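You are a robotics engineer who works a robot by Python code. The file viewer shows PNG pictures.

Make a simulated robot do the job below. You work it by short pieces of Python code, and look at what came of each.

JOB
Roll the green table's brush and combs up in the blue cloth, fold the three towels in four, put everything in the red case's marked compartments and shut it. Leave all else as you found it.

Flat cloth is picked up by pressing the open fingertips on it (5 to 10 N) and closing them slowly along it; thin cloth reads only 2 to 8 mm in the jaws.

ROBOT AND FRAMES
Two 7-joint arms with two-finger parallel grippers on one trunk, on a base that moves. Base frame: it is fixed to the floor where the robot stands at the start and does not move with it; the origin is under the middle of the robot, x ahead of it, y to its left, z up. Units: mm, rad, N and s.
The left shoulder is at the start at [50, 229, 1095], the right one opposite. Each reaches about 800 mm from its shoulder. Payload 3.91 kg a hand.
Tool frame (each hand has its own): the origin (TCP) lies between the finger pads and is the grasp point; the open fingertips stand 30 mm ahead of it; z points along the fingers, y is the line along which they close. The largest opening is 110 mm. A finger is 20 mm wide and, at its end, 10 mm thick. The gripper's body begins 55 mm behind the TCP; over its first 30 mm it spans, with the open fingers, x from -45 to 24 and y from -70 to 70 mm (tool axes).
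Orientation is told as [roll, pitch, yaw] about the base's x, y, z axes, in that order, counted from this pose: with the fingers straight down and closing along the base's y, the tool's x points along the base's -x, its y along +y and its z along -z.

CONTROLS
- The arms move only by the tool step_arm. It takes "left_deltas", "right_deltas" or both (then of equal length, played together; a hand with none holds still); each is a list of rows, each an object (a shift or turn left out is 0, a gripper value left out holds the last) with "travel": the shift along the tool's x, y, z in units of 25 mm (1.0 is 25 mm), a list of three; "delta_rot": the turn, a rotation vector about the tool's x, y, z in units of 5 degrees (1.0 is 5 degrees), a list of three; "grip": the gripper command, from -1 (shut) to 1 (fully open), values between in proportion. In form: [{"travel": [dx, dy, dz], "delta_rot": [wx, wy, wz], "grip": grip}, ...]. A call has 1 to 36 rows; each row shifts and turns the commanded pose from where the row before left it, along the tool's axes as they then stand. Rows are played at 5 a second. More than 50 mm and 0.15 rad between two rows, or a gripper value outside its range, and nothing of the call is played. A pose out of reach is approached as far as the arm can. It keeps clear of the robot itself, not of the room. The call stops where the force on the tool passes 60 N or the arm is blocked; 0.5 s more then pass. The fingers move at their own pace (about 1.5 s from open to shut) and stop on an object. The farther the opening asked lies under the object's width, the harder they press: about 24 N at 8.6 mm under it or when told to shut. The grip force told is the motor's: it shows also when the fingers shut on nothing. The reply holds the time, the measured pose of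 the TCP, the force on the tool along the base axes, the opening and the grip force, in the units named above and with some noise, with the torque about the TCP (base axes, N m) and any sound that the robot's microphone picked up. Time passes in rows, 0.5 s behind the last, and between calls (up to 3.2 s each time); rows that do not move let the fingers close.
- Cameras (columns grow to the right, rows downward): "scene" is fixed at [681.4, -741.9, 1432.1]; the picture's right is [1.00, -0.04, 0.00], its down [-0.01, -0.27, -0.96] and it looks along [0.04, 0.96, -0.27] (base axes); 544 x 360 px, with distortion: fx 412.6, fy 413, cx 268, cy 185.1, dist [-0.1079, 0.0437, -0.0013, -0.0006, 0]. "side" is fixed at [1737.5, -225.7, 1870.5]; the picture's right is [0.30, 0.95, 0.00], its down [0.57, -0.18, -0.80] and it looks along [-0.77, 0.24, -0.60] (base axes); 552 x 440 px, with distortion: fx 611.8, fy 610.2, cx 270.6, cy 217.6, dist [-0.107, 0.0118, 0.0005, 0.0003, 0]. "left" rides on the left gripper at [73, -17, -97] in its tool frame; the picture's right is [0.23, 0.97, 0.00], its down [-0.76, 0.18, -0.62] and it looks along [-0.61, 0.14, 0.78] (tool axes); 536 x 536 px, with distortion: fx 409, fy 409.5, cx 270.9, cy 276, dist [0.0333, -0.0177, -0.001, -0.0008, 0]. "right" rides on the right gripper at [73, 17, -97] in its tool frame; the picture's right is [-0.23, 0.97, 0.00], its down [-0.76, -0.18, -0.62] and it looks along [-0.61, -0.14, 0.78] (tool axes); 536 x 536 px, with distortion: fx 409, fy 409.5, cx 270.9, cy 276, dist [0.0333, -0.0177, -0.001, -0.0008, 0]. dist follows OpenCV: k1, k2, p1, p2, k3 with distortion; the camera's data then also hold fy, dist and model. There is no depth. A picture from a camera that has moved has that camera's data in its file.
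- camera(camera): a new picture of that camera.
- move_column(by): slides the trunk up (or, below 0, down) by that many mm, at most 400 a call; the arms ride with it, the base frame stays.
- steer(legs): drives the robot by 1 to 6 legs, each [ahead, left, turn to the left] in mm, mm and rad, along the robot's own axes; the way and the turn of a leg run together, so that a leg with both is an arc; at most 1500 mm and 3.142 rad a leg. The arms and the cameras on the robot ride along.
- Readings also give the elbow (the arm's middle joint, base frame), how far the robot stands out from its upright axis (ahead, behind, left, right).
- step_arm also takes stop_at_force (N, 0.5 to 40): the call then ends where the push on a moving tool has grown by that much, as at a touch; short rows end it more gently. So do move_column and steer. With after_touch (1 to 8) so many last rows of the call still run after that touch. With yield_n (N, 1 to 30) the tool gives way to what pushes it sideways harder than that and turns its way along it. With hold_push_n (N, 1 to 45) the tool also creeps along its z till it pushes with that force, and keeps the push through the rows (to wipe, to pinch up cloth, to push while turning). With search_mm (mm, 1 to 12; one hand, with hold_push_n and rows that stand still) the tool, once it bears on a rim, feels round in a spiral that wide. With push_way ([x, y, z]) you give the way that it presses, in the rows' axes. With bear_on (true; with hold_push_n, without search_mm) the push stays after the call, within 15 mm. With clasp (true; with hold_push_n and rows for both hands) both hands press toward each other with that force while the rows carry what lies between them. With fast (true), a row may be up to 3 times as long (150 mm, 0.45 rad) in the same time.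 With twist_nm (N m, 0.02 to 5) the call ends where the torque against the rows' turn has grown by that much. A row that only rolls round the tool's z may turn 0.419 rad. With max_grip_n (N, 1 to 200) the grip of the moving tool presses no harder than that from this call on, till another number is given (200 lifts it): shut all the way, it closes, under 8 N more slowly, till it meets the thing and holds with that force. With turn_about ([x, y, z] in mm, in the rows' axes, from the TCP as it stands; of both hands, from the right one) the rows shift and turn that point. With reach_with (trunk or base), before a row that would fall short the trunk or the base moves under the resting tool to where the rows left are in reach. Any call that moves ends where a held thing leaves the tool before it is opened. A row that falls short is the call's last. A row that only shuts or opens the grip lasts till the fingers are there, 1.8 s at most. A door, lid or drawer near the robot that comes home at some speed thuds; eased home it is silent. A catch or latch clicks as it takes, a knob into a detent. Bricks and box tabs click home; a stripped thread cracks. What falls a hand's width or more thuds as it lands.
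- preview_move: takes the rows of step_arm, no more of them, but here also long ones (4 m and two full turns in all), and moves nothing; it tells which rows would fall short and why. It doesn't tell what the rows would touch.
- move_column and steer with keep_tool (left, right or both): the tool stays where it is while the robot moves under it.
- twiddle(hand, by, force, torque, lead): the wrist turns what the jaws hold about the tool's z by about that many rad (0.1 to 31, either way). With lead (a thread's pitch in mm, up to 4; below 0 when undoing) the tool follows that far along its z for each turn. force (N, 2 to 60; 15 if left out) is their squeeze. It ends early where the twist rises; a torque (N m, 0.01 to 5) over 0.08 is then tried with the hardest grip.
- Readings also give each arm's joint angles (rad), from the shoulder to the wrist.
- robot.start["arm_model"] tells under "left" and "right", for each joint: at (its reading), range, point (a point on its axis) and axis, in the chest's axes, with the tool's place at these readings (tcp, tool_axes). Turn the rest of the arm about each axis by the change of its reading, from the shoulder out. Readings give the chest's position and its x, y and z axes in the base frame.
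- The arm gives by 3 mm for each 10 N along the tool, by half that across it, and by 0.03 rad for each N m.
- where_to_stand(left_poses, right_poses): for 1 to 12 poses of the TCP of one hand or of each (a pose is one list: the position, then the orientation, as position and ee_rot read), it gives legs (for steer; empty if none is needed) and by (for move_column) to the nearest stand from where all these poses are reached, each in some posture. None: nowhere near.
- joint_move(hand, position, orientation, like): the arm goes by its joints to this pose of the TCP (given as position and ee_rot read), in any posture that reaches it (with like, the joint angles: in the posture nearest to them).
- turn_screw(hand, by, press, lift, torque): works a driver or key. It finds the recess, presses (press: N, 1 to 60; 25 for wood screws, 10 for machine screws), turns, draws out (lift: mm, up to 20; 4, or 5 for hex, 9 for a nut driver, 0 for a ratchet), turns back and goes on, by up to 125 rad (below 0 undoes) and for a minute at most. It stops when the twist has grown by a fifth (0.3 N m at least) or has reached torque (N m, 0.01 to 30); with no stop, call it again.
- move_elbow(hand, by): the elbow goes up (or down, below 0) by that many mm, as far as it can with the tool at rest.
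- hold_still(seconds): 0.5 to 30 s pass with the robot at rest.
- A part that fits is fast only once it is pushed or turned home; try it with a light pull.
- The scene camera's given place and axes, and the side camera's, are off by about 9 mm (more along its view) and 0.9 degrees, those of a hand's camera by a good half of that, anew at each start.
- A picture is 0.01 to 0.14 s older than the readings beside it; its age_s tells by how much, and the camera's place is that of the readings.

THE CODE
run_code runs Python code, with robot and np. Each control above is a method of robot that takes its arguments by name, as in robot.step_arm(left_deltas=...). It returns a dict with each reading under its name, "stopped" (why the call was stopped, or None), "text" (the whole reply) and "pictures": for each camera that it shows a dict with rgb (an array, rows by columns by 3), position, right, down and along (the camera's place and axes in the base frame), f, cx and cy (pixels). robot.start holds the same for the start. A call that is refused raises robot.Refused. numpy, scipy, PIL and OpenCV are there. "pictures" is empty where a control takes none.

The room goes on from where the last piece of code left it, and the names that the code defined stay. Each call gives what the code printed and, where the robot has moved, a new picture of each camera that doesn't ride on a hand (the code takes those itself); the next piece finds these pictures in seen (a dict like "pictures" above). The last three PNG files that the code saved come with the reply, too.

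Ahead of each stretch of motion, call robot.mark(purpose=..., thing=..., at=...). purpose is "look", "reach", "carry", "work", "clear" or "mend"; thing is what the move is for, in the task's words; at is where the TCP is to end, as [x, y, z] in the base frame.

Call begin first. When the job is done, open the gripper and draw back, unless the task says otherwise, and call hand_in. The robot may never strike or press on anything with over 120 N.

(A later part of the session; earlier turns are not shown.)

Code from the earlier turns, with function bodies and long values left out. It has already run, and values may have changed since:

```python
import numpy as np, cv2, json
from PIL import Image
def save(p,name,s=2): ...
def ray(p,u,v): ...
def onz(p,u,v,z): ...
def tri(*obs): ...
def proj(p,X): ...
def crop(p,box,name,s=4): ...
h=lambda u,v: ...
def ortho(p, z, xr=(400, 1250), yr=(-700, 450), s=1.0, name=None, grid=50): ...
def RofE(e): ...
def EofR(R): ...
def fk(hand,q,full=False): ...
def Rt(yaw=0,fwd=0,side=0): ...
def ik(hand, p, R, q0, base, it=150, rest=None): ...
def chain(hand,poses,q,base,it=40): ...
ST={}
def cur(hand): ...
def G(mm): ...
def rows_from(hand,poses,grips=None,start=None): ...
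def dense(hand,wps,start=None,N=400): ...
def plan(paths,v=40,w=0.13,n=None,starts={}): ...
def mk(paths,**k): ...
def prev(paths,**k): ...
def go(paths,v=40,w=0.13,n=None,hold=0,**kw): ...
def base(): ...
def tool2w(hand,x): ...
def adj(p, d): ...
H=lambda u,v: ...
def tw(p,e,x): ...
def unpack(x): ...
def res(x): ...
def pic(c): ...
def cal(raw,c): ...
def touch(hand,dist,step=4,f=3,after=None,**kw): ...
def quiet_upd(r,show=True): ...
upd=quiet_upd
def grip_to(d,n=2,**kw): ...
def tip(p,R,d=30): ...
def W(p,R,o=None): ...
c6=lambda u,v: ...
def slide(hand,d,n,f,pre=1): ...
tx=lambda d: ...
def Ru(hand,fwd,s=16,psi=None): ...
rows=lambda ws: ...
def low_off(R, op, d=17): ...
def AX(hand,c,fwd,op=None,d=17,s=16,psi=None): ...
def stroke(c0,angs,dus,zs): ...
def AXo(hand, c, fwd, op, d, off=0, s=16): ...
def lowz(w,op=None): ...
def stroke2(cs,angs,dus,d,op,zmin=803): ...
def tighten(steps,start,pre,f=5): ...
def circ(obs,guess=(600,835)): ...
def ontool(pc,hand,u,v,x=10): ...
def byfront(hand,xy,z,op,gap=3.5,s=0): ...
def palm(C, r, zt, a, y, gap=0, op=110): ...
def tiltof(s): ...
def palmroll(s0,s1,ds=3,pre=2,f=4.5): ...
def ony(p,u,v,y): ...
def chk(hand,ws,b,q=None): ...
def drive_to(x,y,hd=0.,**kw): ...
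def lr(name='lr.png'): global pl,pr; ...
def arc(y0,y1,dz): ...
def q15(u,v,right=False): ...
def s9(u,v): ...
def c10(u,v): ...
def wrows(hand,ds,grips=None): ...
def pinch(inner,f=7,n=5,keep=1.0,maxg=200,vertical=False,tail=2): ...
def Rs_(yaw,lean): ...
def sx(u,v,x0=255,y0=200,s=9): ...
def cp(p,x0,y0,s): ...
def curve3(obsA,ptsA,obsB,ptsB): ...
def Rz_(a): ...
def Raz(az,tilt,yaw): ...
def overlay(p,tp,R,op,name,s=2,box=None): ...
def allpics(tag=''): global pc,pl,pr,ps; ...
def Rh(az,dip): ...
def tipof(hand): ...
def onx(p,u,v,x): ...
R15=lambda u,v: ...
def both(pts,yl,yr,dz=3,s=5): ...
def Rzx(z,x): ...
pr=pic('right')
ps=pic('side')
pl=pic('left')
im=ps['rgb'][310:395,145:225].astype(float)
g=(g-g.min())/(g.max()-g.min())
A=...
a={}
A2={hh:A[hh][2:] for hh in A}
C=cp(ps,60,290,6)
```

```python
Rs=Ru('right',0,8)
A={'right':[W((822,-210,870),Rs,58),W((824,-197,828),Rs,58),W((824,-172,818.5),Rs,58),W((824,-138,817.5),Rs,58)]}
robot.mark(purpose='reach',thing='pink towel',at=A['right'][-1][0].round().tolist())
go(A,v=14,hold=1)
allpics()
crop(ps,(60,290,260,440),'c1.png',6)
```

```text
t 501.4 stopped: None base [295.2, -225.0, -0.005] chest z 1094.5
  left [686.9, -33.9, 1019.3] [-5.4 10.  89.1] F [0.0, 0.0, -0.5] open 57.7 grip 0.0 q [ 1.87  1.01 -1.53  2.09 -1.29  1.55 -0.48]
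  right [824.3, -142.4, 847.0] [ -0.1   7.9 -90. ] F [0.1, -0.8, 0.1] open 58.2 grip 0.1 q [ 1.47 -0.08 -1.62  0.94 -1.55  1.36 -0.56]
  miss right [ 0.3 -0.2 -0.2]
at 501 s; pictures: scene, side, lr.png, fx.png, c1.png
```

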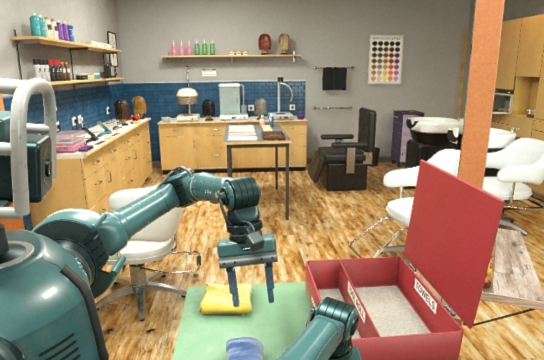

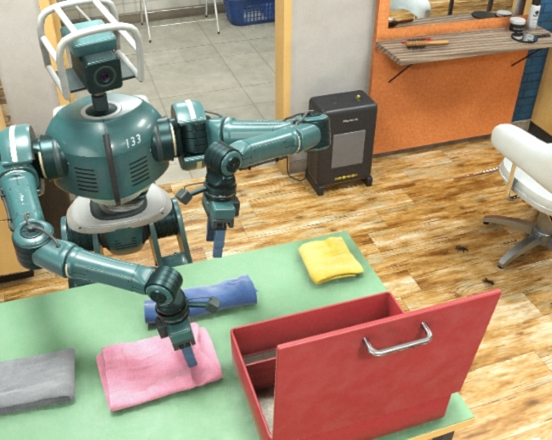

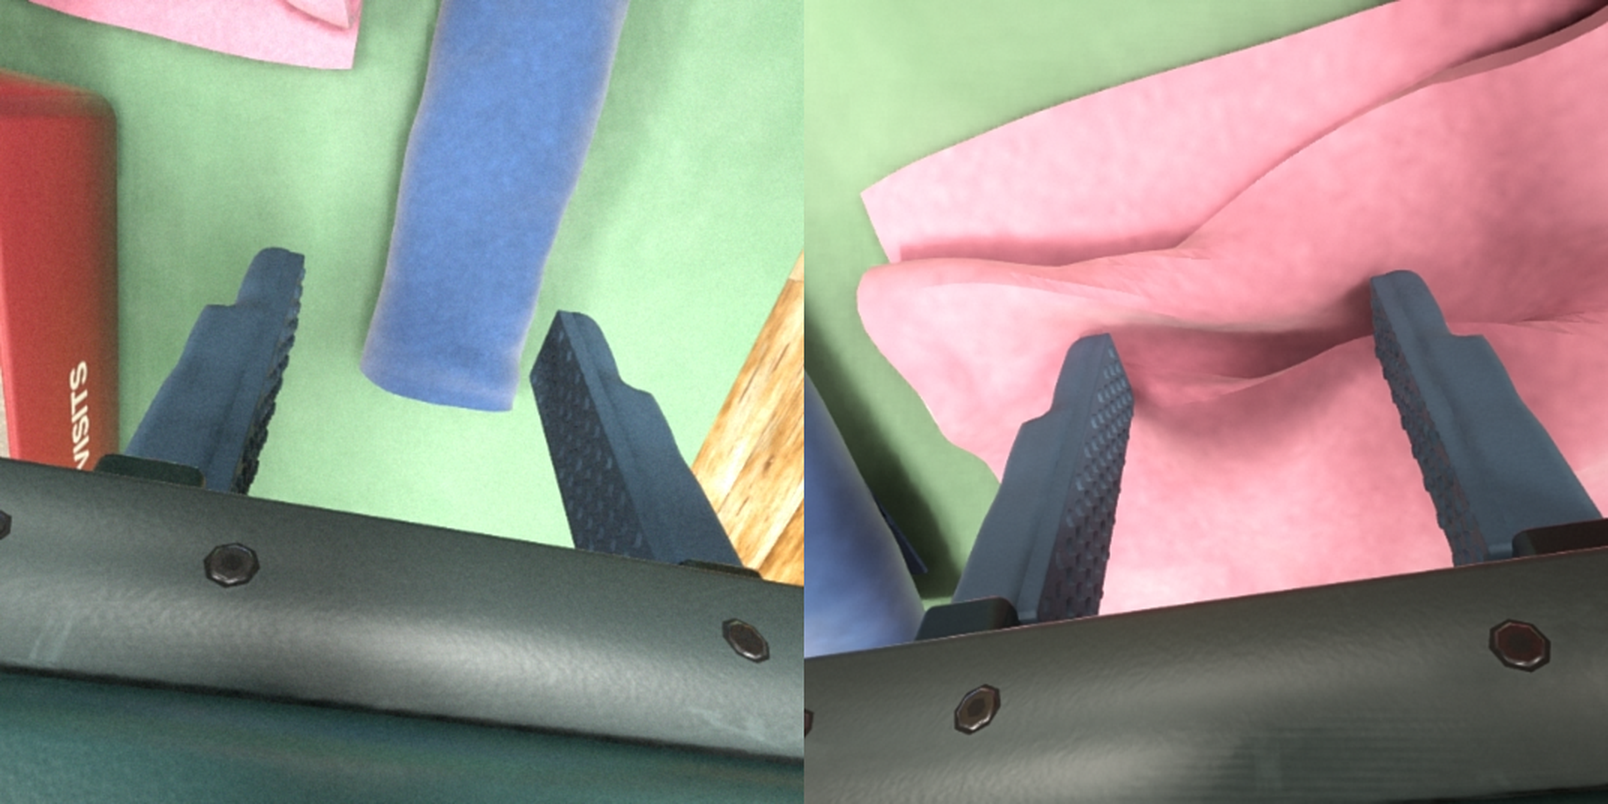

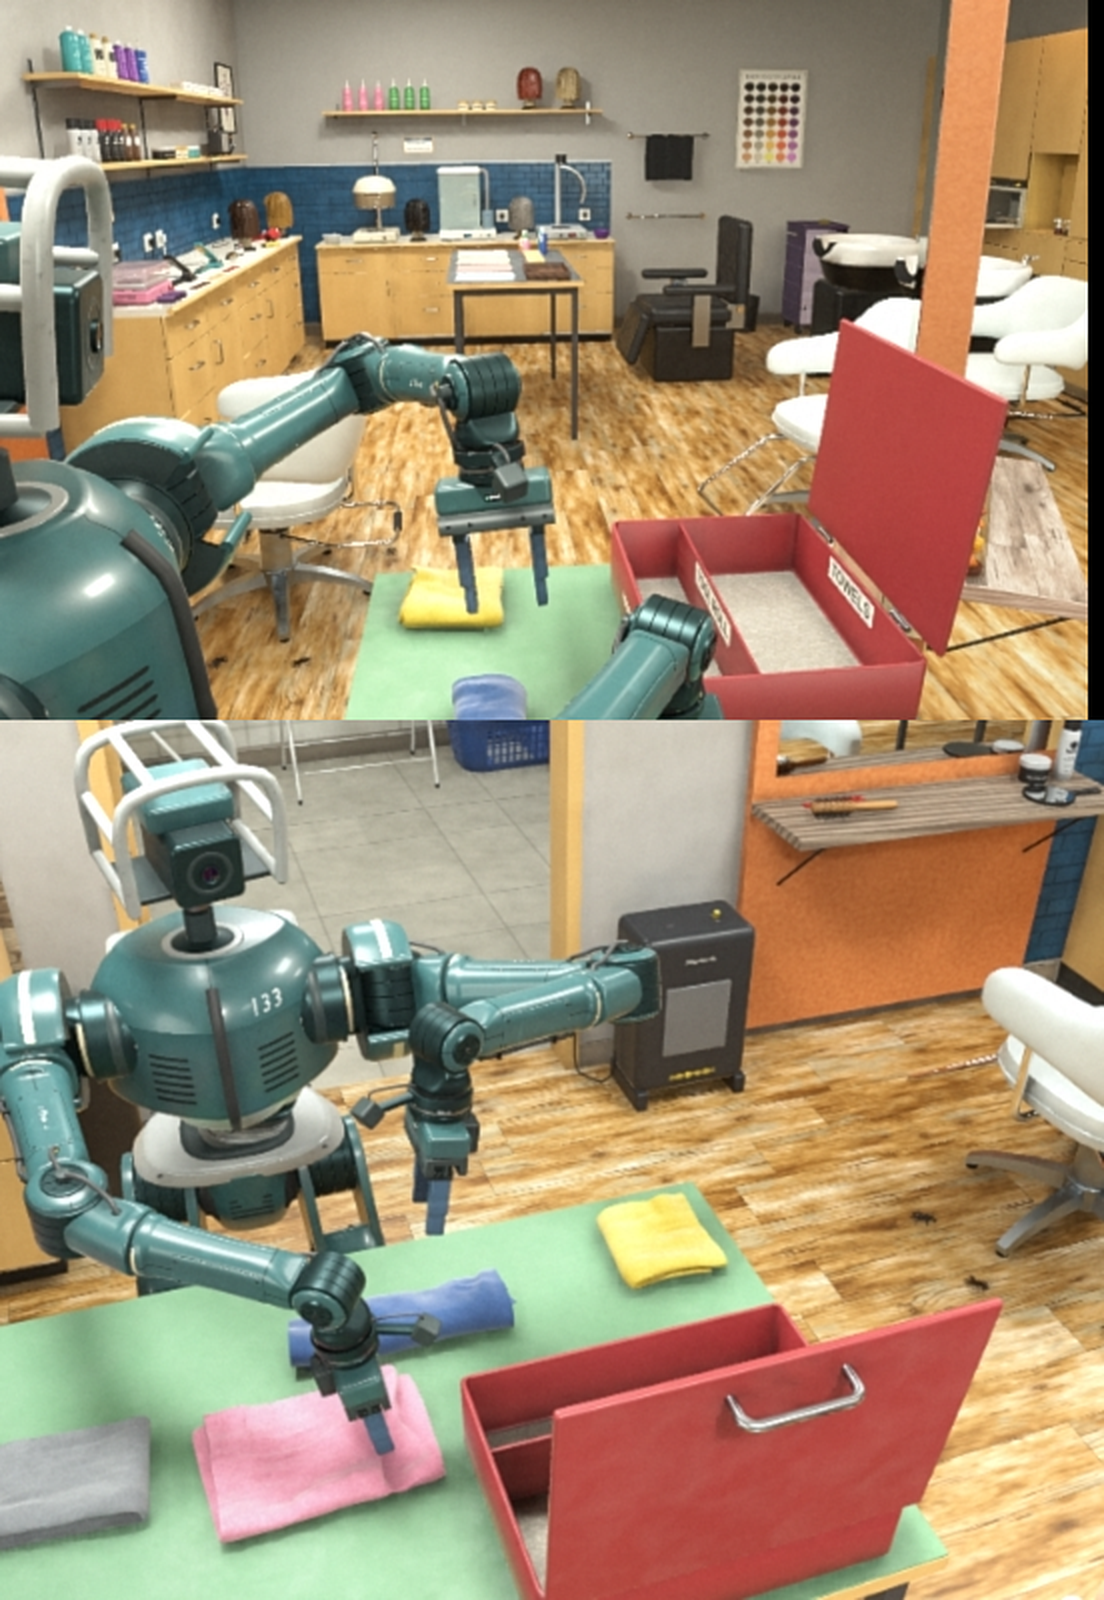

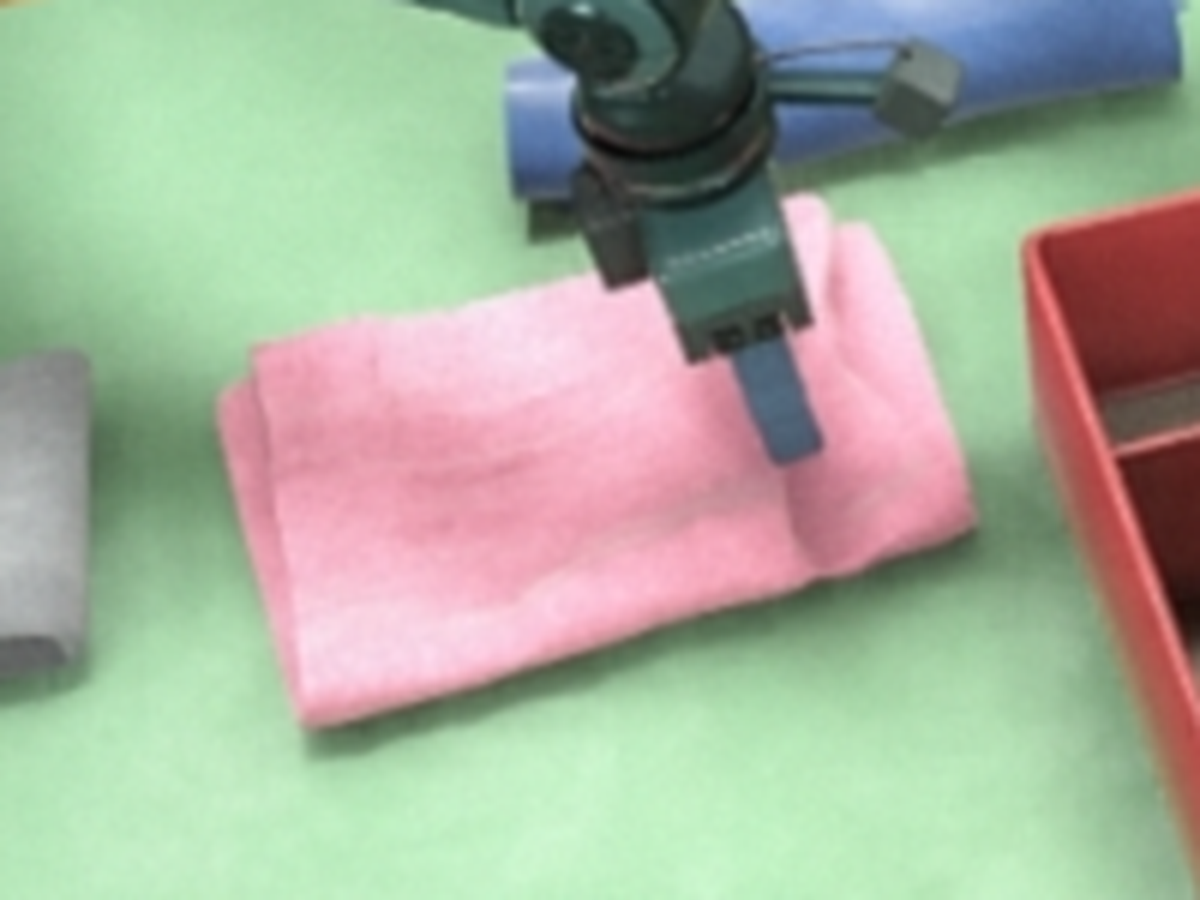

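```python
crop(pl,(60,0,260,80),'c1.png',7)
ortho(pr,808,(700,960),(-260,-50),4,'o1.png')
ortho(ps,812,(690,960),(-400,-50),3,'o2.png')
for uv in [(862,193),(1000,133),(1200,68),(1400,2)]:
    print('low',uv,onz(*R15(*uv),808).round())
for uv in [(862,275),(930,260),(1060,265),(1180,247),(1300,155),(1430,88),(1590,15)]:
    print('up',uv,[onz(*R15(*uv),z).round() for z in (813,825)])
```

```text
low (862, 193) [748. -90. 808.]
low (1000, 133) [783. -85. 808.]
low (1200, 68) [826. -83. 808.]
low (1400, 2) [865. -81. 808.]
up (862, 275) [array([ 742., -105.,  813.]), array([ 750., -103.,  825.])]
up (930, 260) [array([ 759., -106.,  813.]), array([ 765., -103.,  825.])]
up (1060, 265) [array([ 787., -113.,  813.]), array([ 791., -110.,  825.])]
up (1180, 247) [array([ 814., -115.,  813.]), array([ 816., -112.,  825.])]
up (1300, 155) [array([ 843., -102.,  813.]), array([ 842., -100.,  825.])]
up (1430, 88) [array([869., -96., 813.]), array([865., -95., 825.])]
up (1590, 15) [array([897., -91., 813.]), array([891., -90., 825.])]
at 501 s; pictures: c1.png, o1.png, o2.png
```

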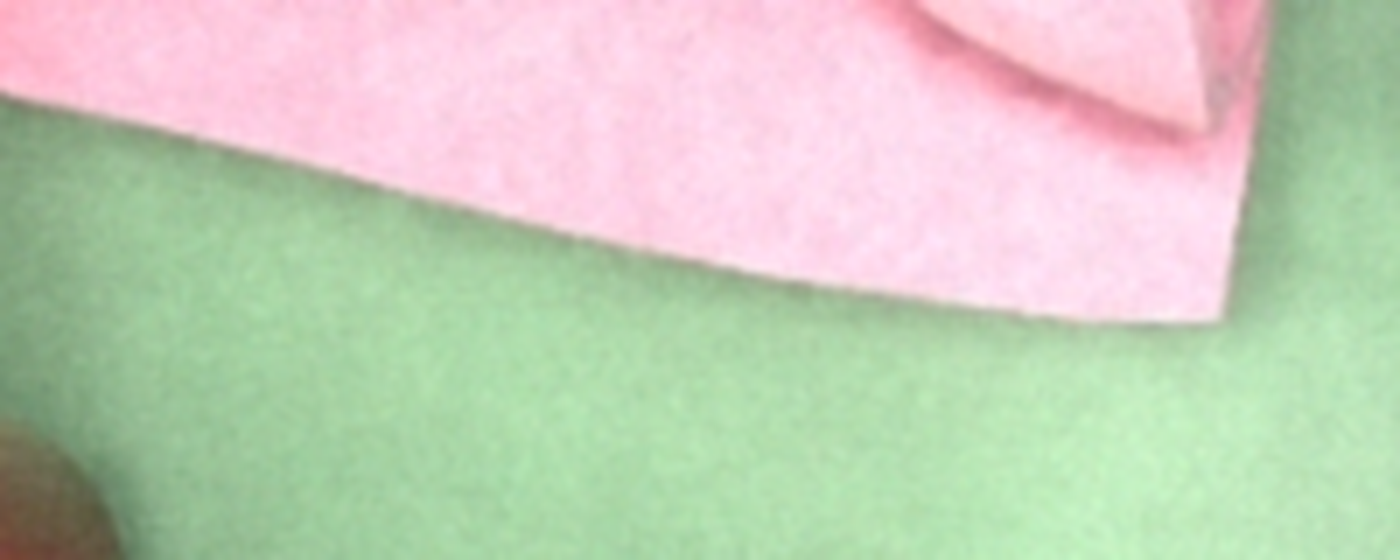

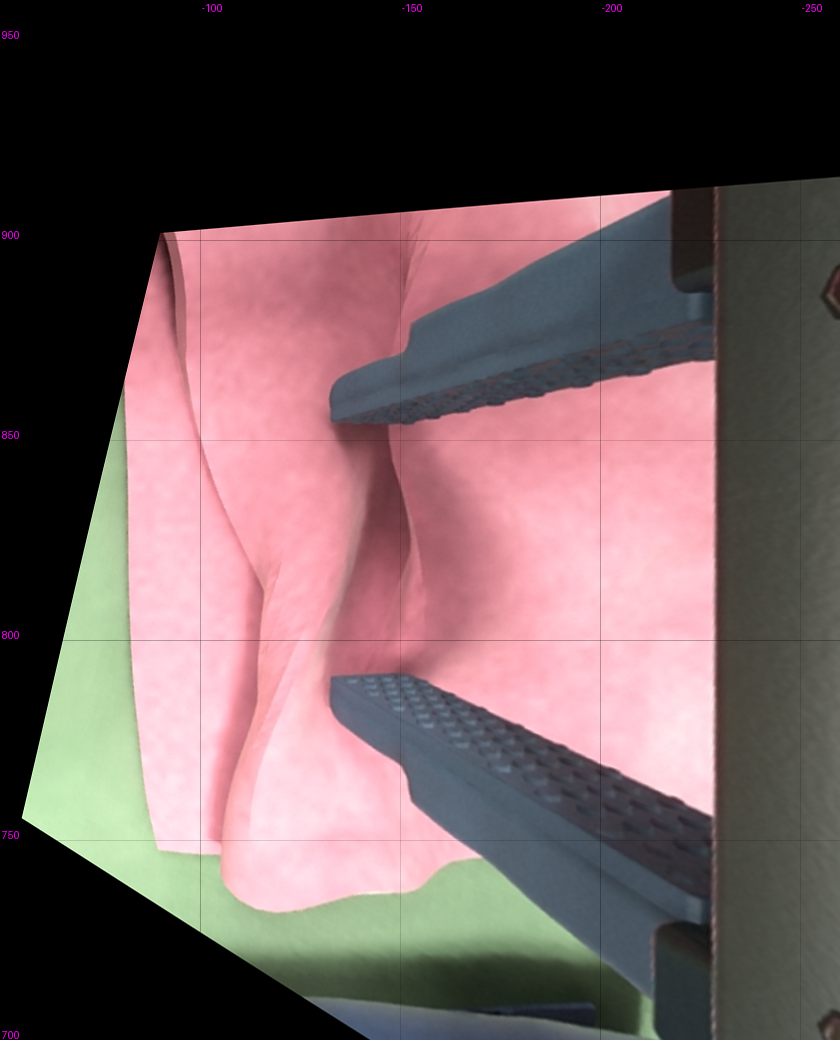

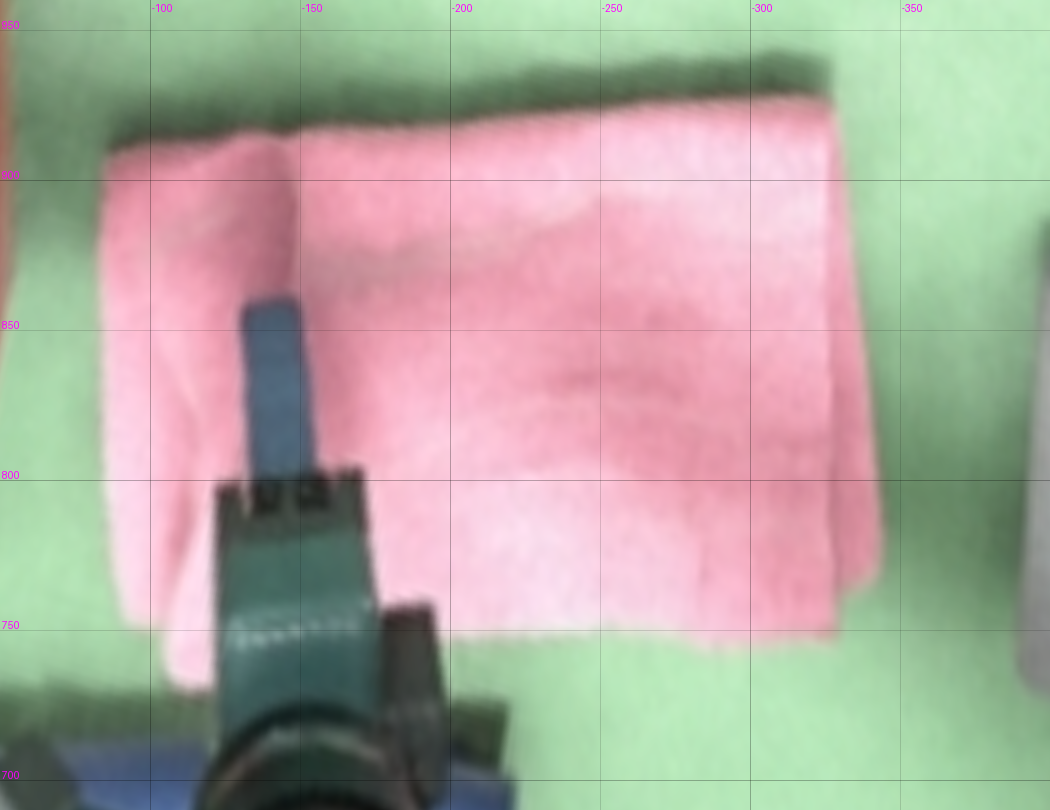

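```python
A={'right':[W((826,-137,838),Rs,58),W((834,-118,838),Rs,58),W((834,-116,817),Rs,58)]}
robot.mark(purpose='reach',thing='pink towel',at=A['right'][-1][0].round().tolist())
go(A,v=14)
pinch({'right':None},f=7,n=9,vertical=True)
print(tipof('right'))
lr()
ps=pic('side');crop(ps,(60,290,260,440),'c1.png',6)
```

```text
t 503.0 stopped: None base [295.2, -225.0, -0.005] chest z 1094.5
  left [687.0, -34.0, 1019.3] [-5.4 10.  89. ] F [0.1, -0.1, -0.6] open 57.7 grip 0.1 q [ 1.87  1.01 -1.53  2.09 -1.29  1.55 -0.48]
  right [834.2, -120.9, 846.3] [  0.4   8.  -90. ] F [0.1, -0.1, 0.3] open 58.0 grip 0.0 q [ 1.47 -0.18 -1.61  0.77 -1.55  1.36 -0.62]
  miss right [ 0.2 -0.7 -0.4]
t 507.8 stopped: None base [295.2, -225.0, -0.005] chest z 1094.5
  left [686.5, -34.0, 1019.6] [-5.4 10.  89.1] F [0.0, -0.1, -0.7] open 57.7 grip 0.1 q [ 1.87  1.01 -1.53  2.09 -1.29  1.55 -0.48]
  right [833.9, -119.9, 841.5] [  0.2   8.2 -90.2] F [-0.2, 0.6, 7.6] open 12.3 grip 22.3 q [ 1.46 -0.19 -1.62  0.76 -1.55  1.36 -0.63]
  extra {'left_mean force': [0.05, -0.12, -0.62], 'right_mean force': [-1.17, -0.2, 6.2]}
[ 834.00369628 -115.6249356   811.80634628]
at 508 s; pictures: scene, side, lr.png, c1.png
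```

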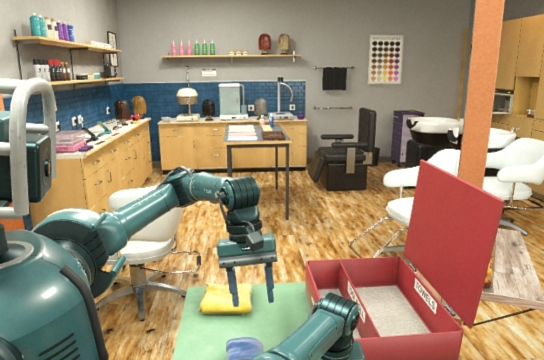

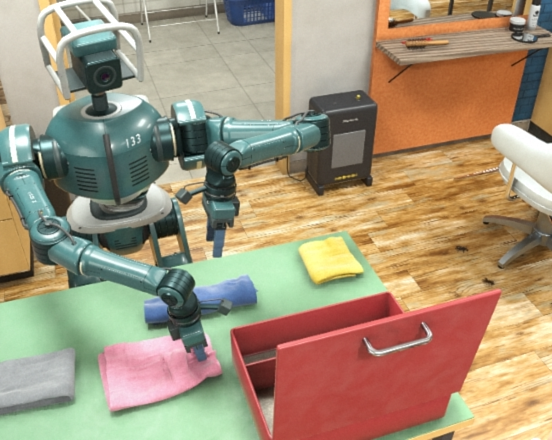

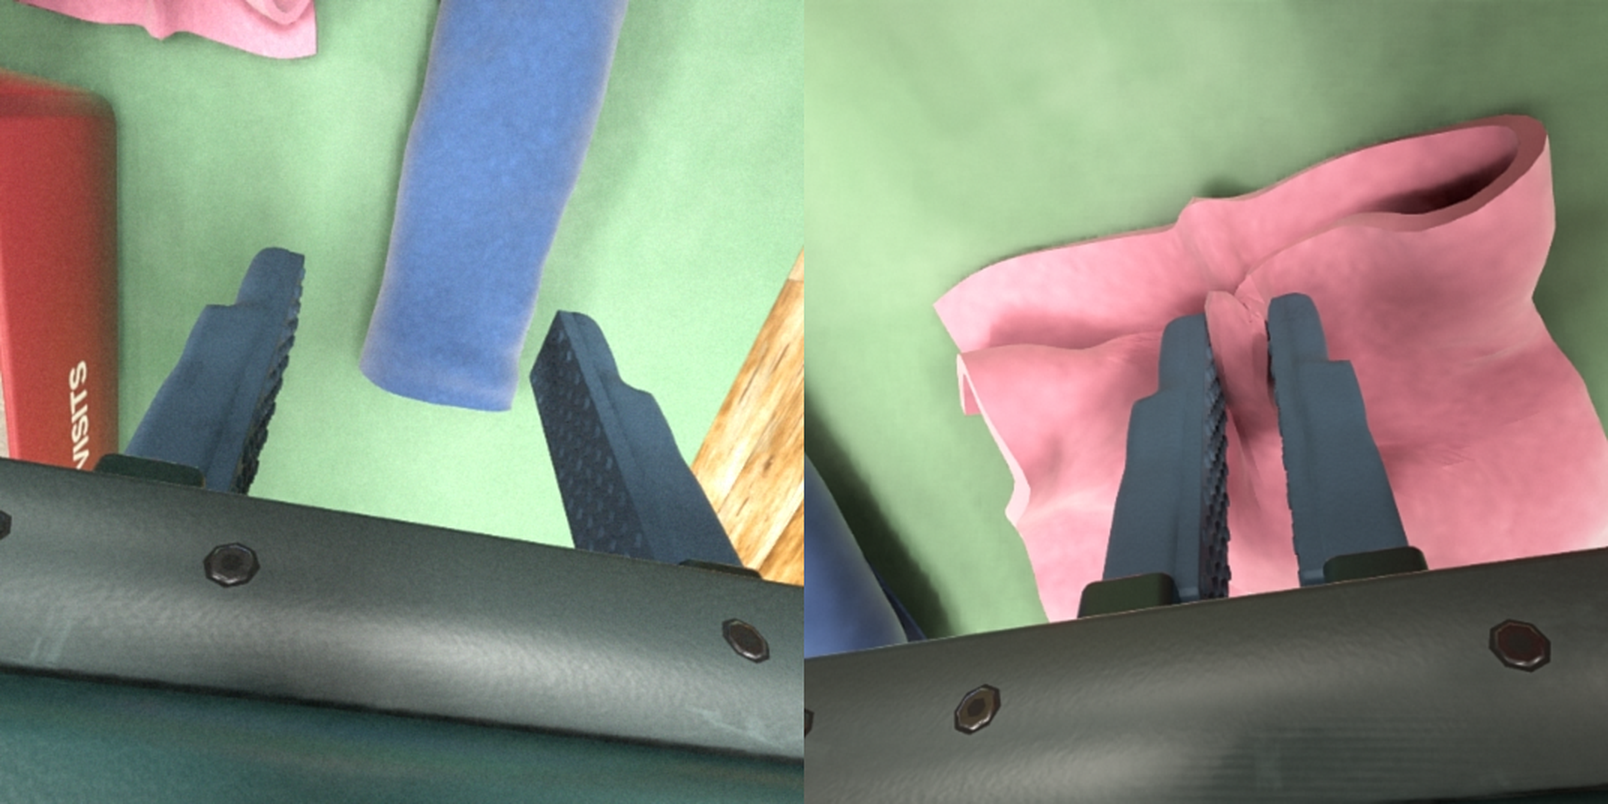

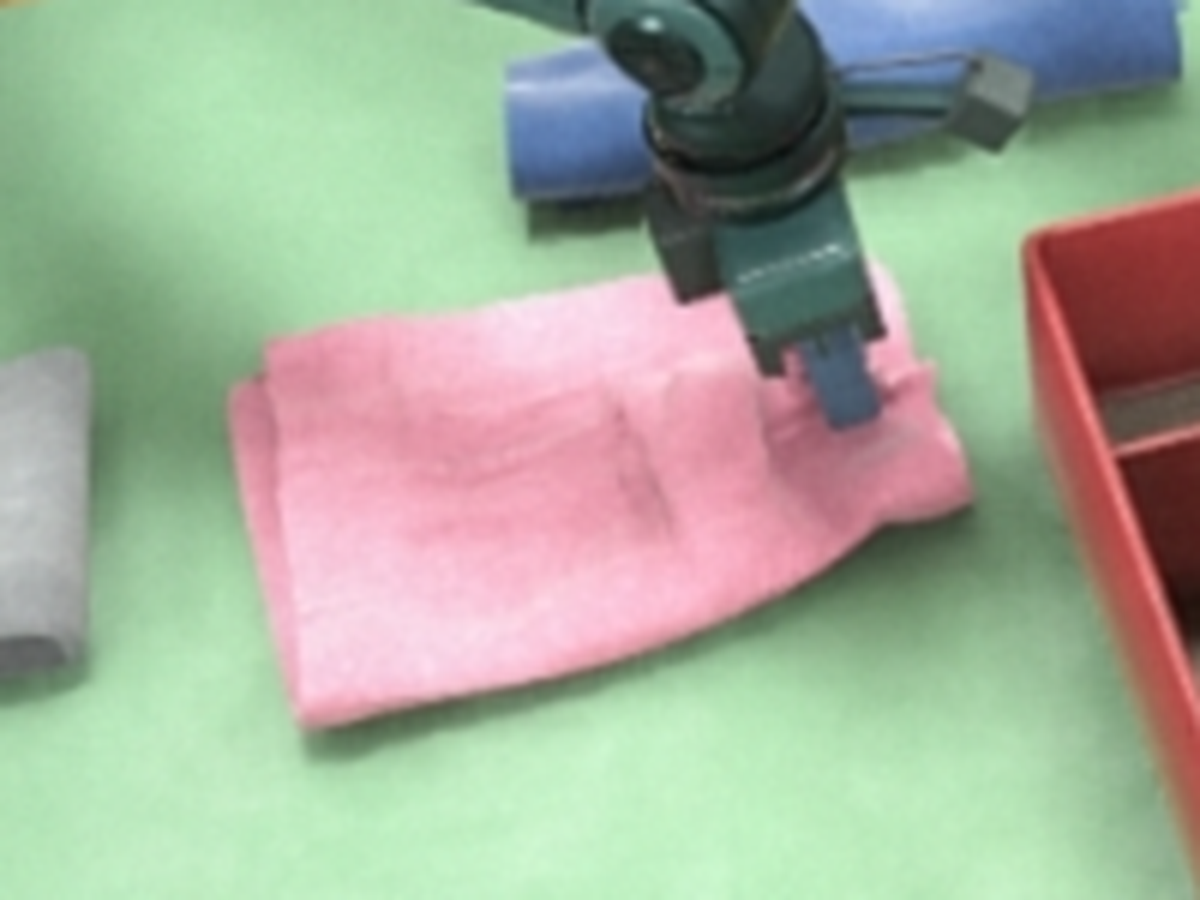

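```python
pts=[(834,-128,858,14),(835,-162,900,29),(836,-208,915,45),(838,-250,900,58),(839,-280,872,68)]
A={'right':[W((x,y,z),Ru('right',0,s)) for x,y,z,s in pts]}
prev(A,v=18,w=0.09)
robot.mark(purpose='work',thing='pink towel',at=A['right'][-1][0].round().tolist())
go(A,v=18,w=0.09)
allpics()
crop(ps,(40,290,240,440),'c1.png',6)
```

```text
16 rows: every row is in reach
t 511.5 stopped: None base [295.2, -225.0, -0.005] chest z 1094.5
  left [687.0, -33.9, 1019.3] [-5.4 10.  89.1] F [0.0, -0.1, -0.6] open 57.7 grip 0.0 q [ 1.87  1.01 -1.53  2.09 -1.29  1.55 -0.48]
  right [839.2, -308.0, 880.5] [ -0.2  67.6 -90.3] F [-0.1, -0.5, -0.8] open 9.8 grip 16.6 q [ 0.97  0.61 -1.01  1.28 -0.97  1.1  -1.32]
  miss right [ 0.2 -0.2 -2.7]
at 512 s; pictures: scene, side, lr.png, fx.png, c1.png
```

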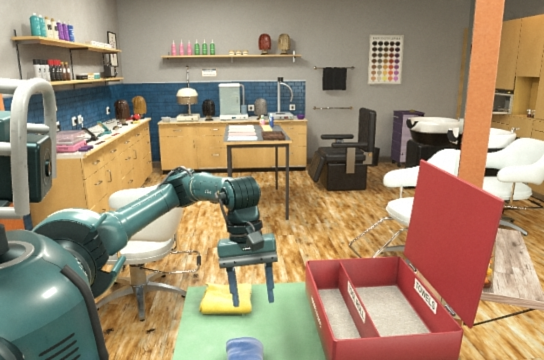

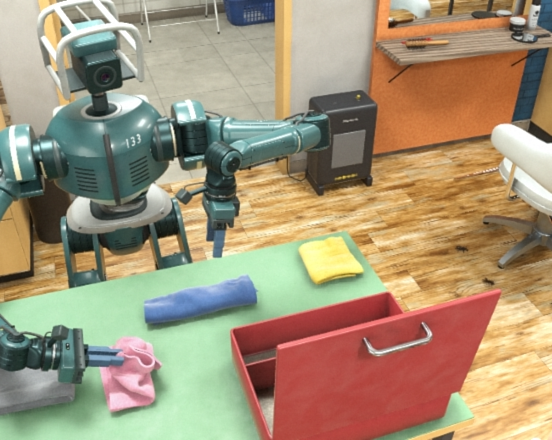

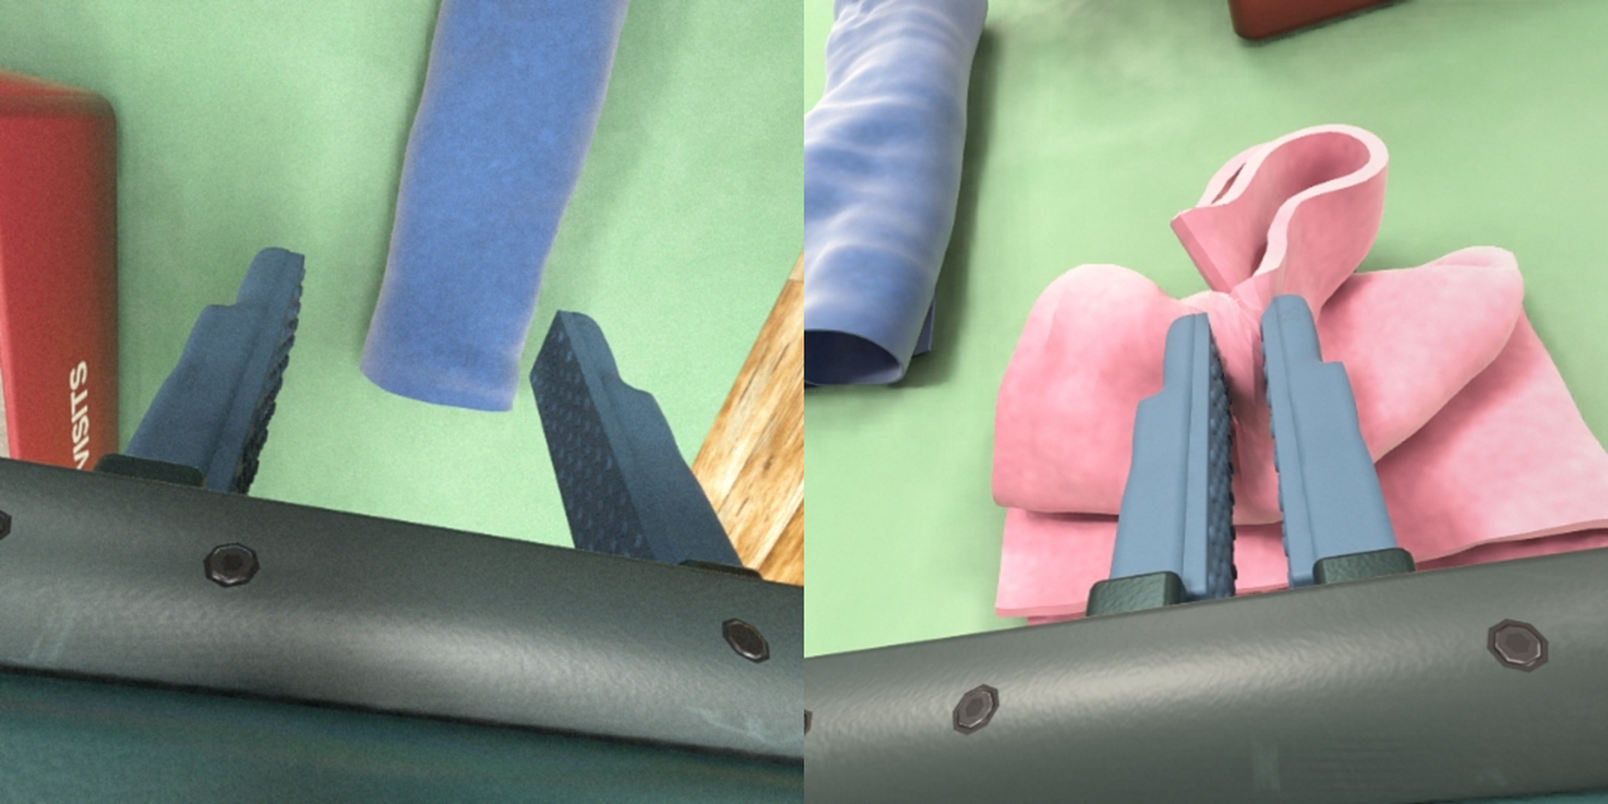

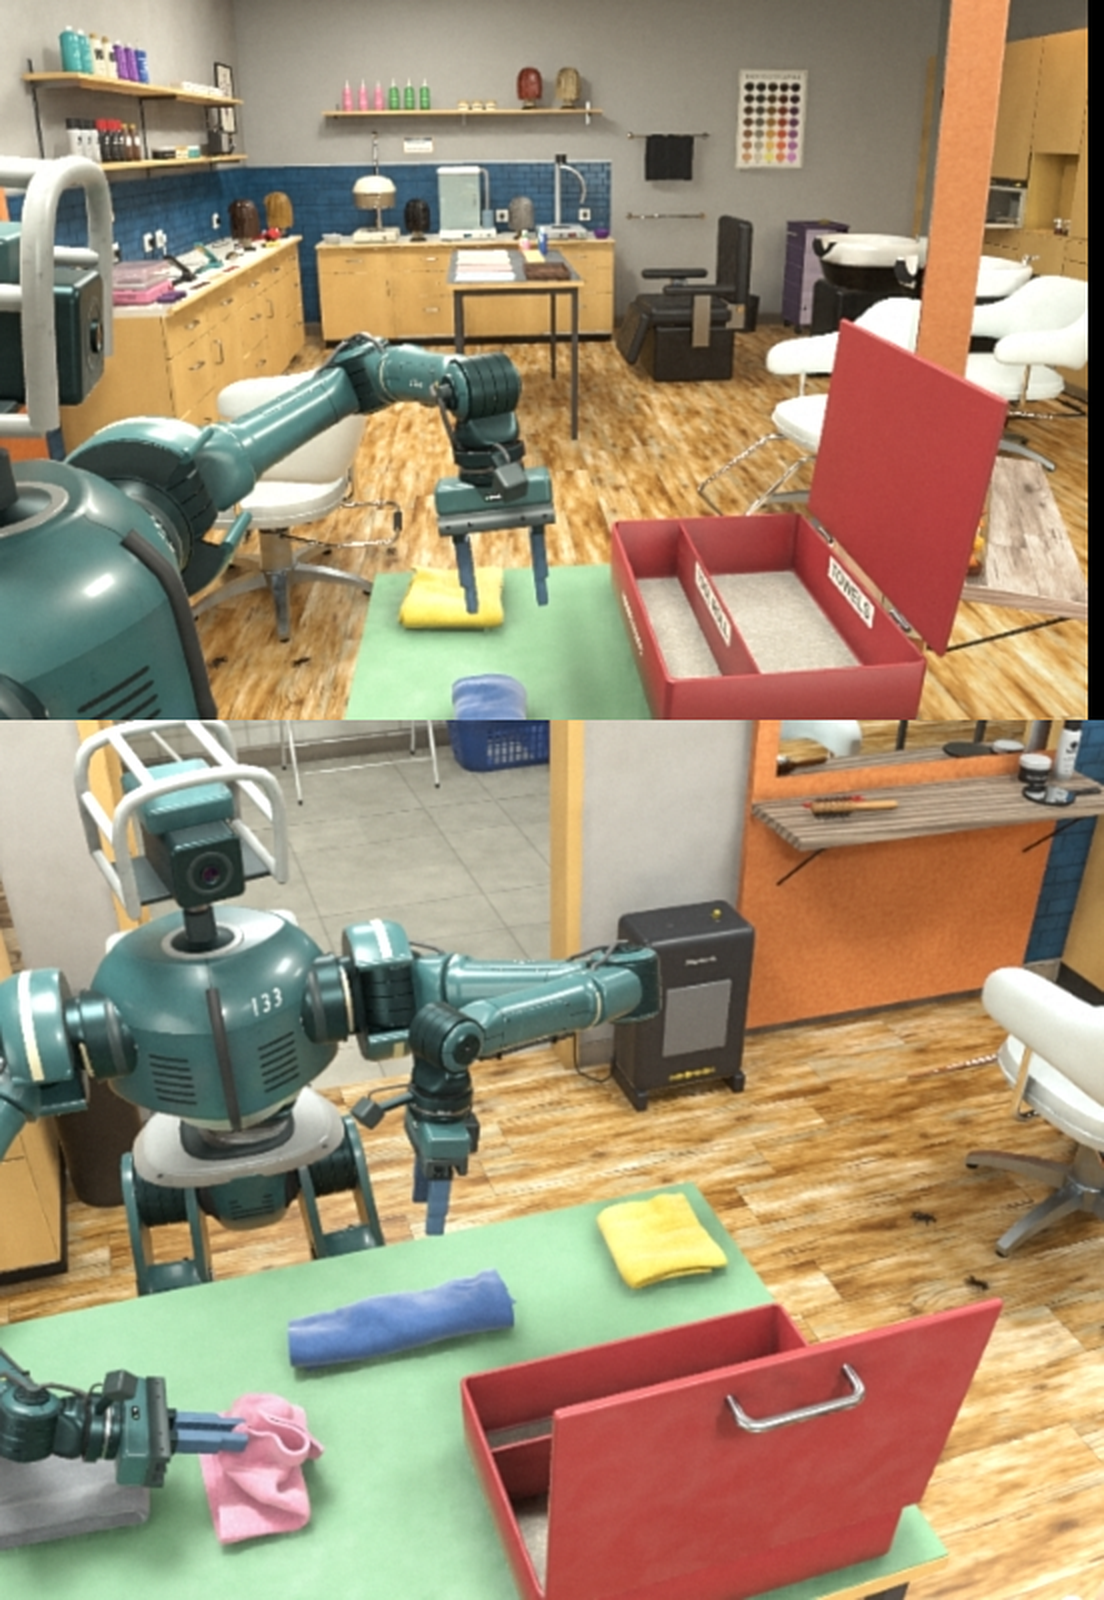

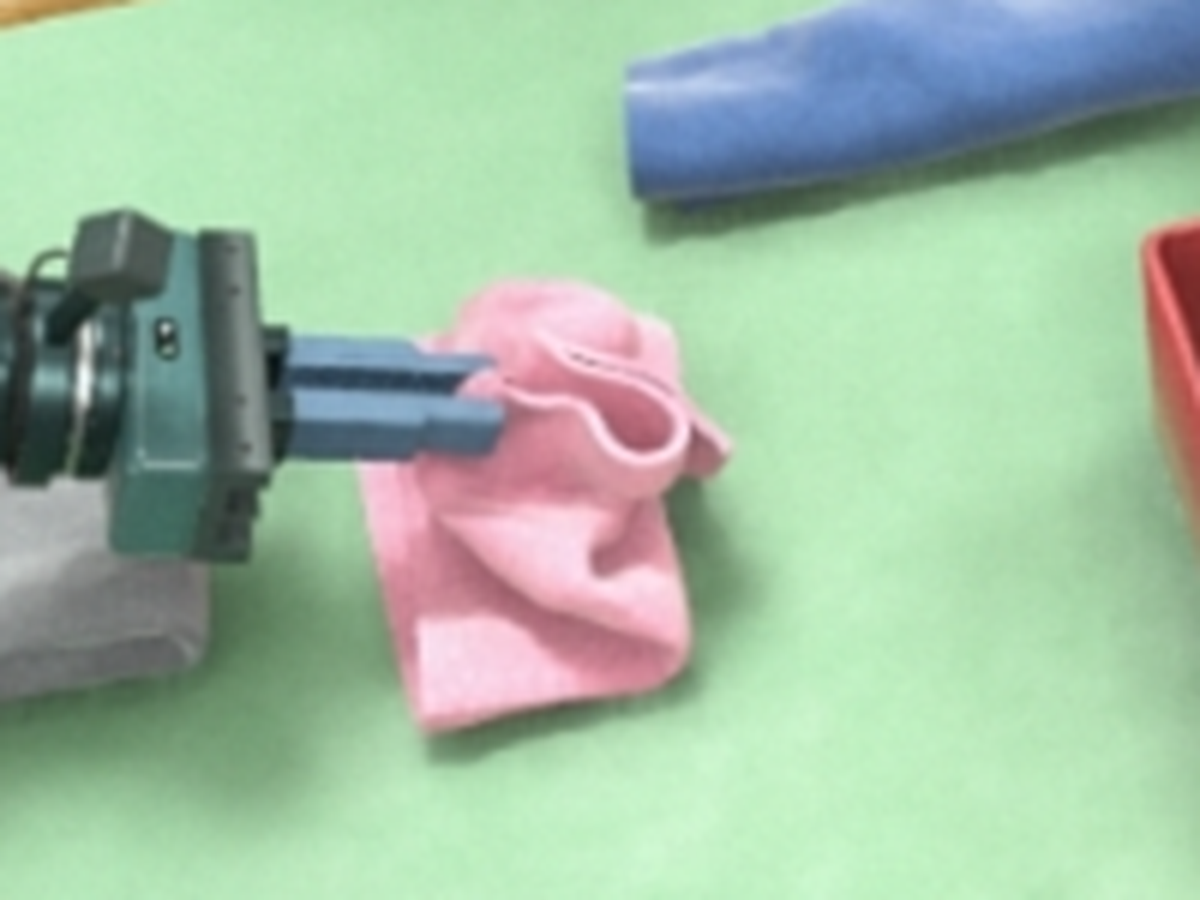

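```python
pts=[(838,-250,900,57),(836,-208,915,44),(835,-165,903,29),(834,-135,872,15)]
A={'right':[W((x,y,z),Ru('right',0,s)) for x,y,z,s in pts]}
robot.mark(purpose='mend',thing='pink towel',at=A['right'][-1][0].round().tolist())
go(A,v=20,w=0.1)
lr();ps=pic('side')
crop(ps,(40,290,240,440),'c1.png',6)
print({k:v for k,v in ST.items() if 'stand' in k or 'elbow' in k})
```

```text
t 514.7 stopped: None base [295.2, -225.1, -0.005] chest z 1094.5
  left [687.0, -34.2, 1019.4] [-5.4  9.9 89. ] F [0.0, 0.0, -0.7] open 57.7 grip 0.0 q [ 1.87  1.01 -1.53  2.09 -1.29  1.55 -0.48]
  right [833.6, -144.2, 901.5] [  0.3  15.2 -89.8] F [0.0, -0.3, -0.6] open 9.8 grip 16.4 q [ 1.52 -0.   -1.52  1.   -1.5   1.36 -0.58]
  miss right [-0.4 -1.4  0.5]
{'left_elbow': [519.0, 252.9, 1149.1], 'right_elbow': [655.9, -436.9, 1080.9], 'stands out': [590.0, 300.0, 540.0, 300.0]}
at 515 s; pictures: scene, side, lr.png, c1.png
```

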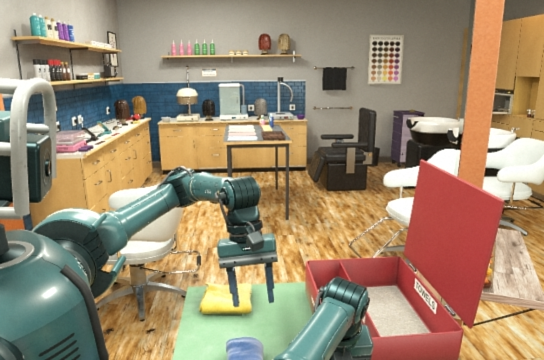

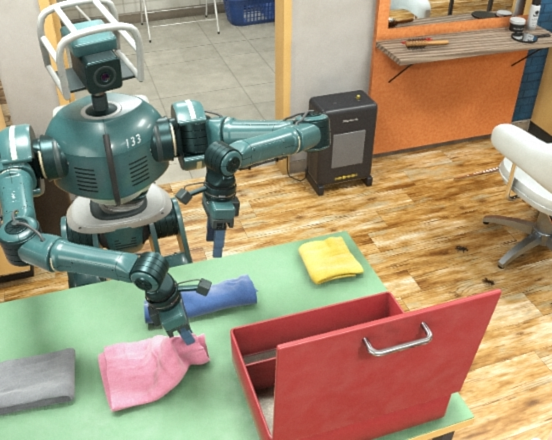

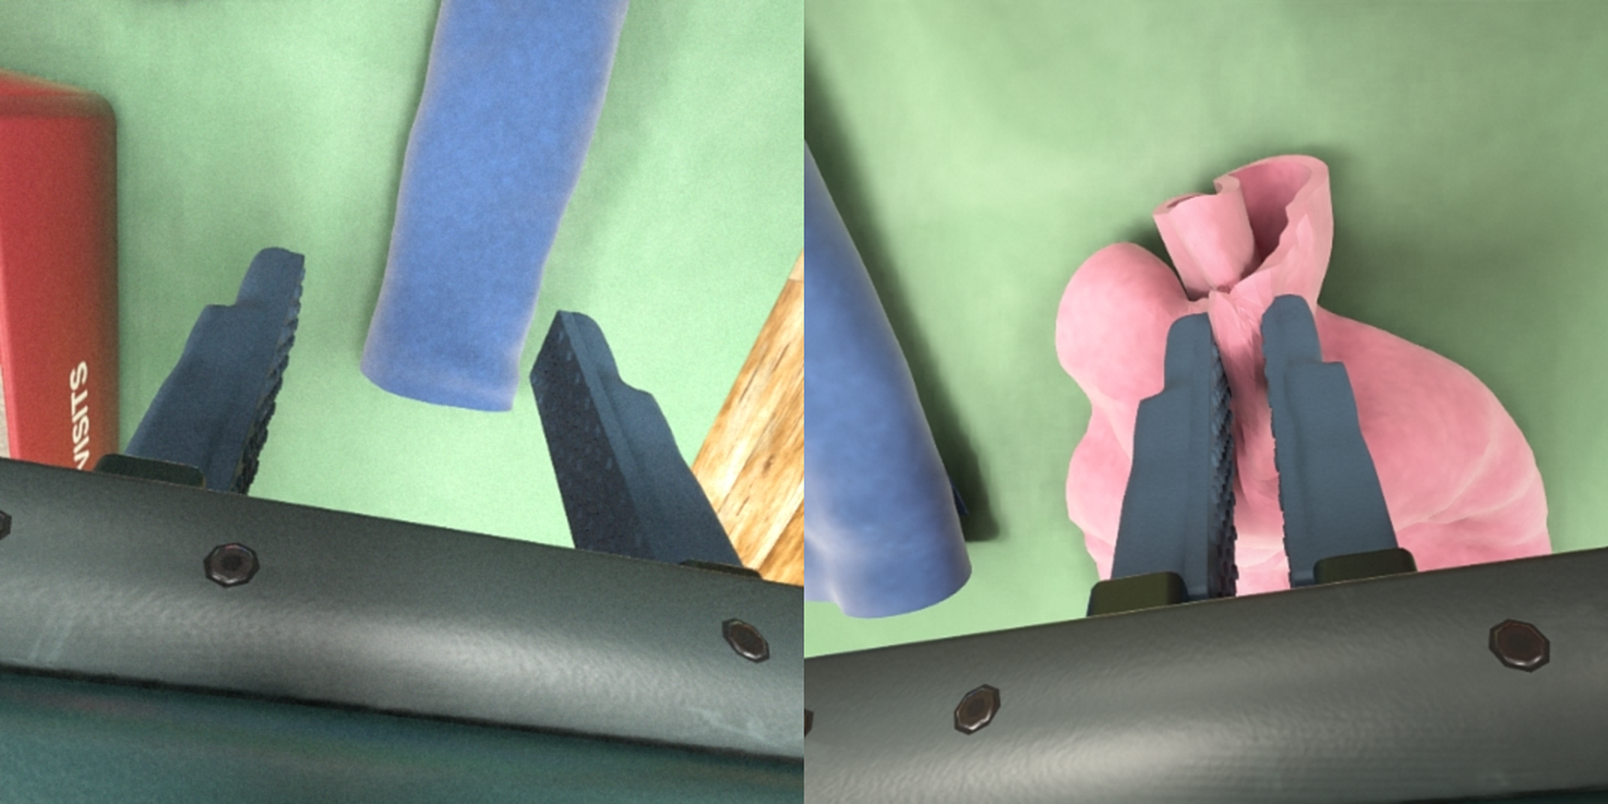

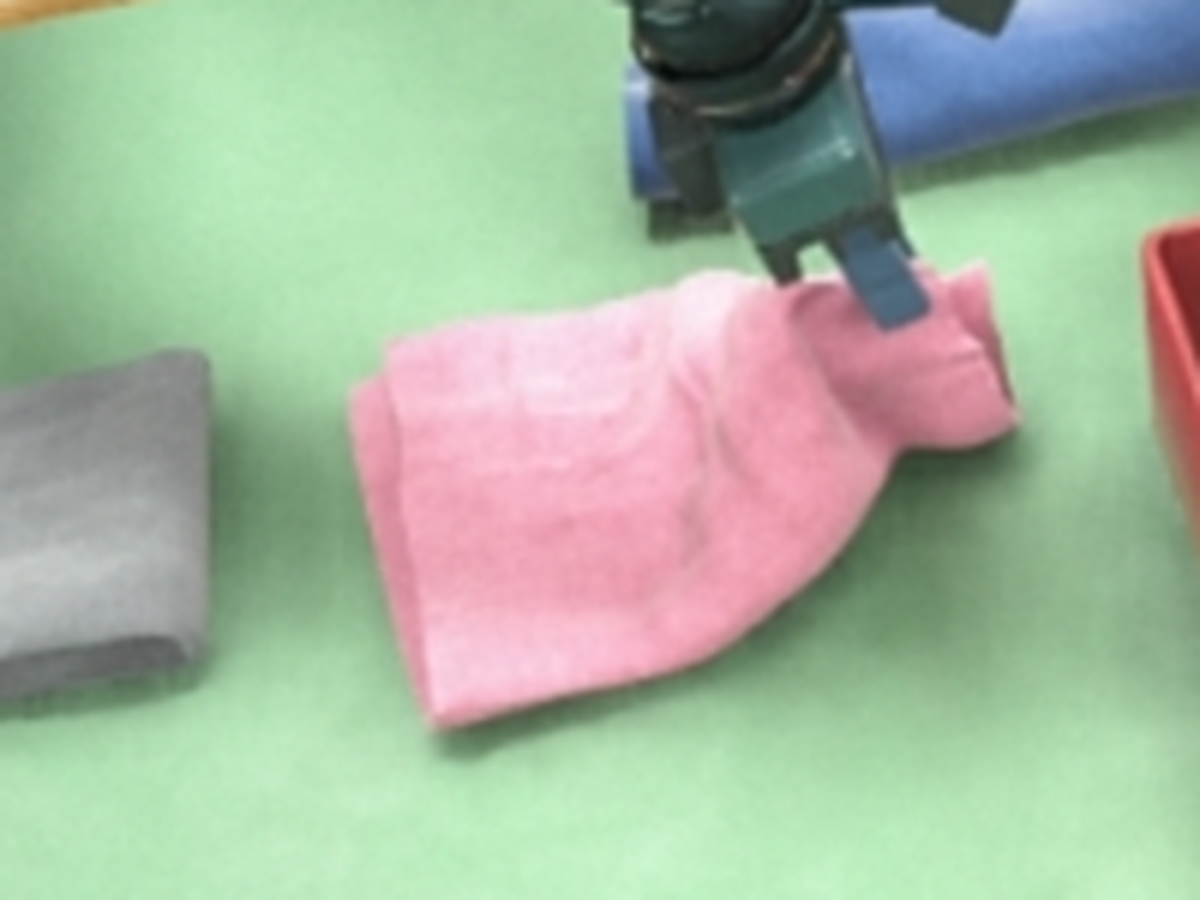

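```python
robot.mark(purpose='mend',thing='pink towel',at=[836,-205,945])
a=mk({'right':[W((834,-134,888),Ru('right',0,12),None)]},n=2)['right_deltas']
a[1]['grip']=G(58)
upd(robot.step_arm(right_deltas=a+[{},{}]),False)
A={'right':[W((834,-145,915),Ru('right',0,10),58),W((836,-205,925),Rt(0),58)]}
go(A,v=30,w=0.14)
lr();ps=pic('side')
crop(ps,(40,290,240,440),'c1.png',6)
ortho(pr,812,(700,960),(-380,-50),3,'o1.png')
```

```text
t 519.1 stopped: None base [295.2, -225.0, -0.005] chest z 1094.5
  left [686.9, -33.9, 1019.3] [-5.4 10.  89.1] F [0.0, 0.0, -0.8] open 57.7 grip 0.0 q [ 1.87  1.01 -1.53  2.09 -1.29  1.55 -0.48]
  right [835.8, -204.7, 954.1] [-0.3  0.   0.2] F [-0.1, -0.2, -0.3] open 58.5 grip 0.0 q [ 1.65  0.02 -1.54  1.01 -1.52  1.65 -2.15]
  miss right [-0.2  0.3 -0.9]
at 519 s; pictures: scene, side, lr.png, c1.png, o1.png
```

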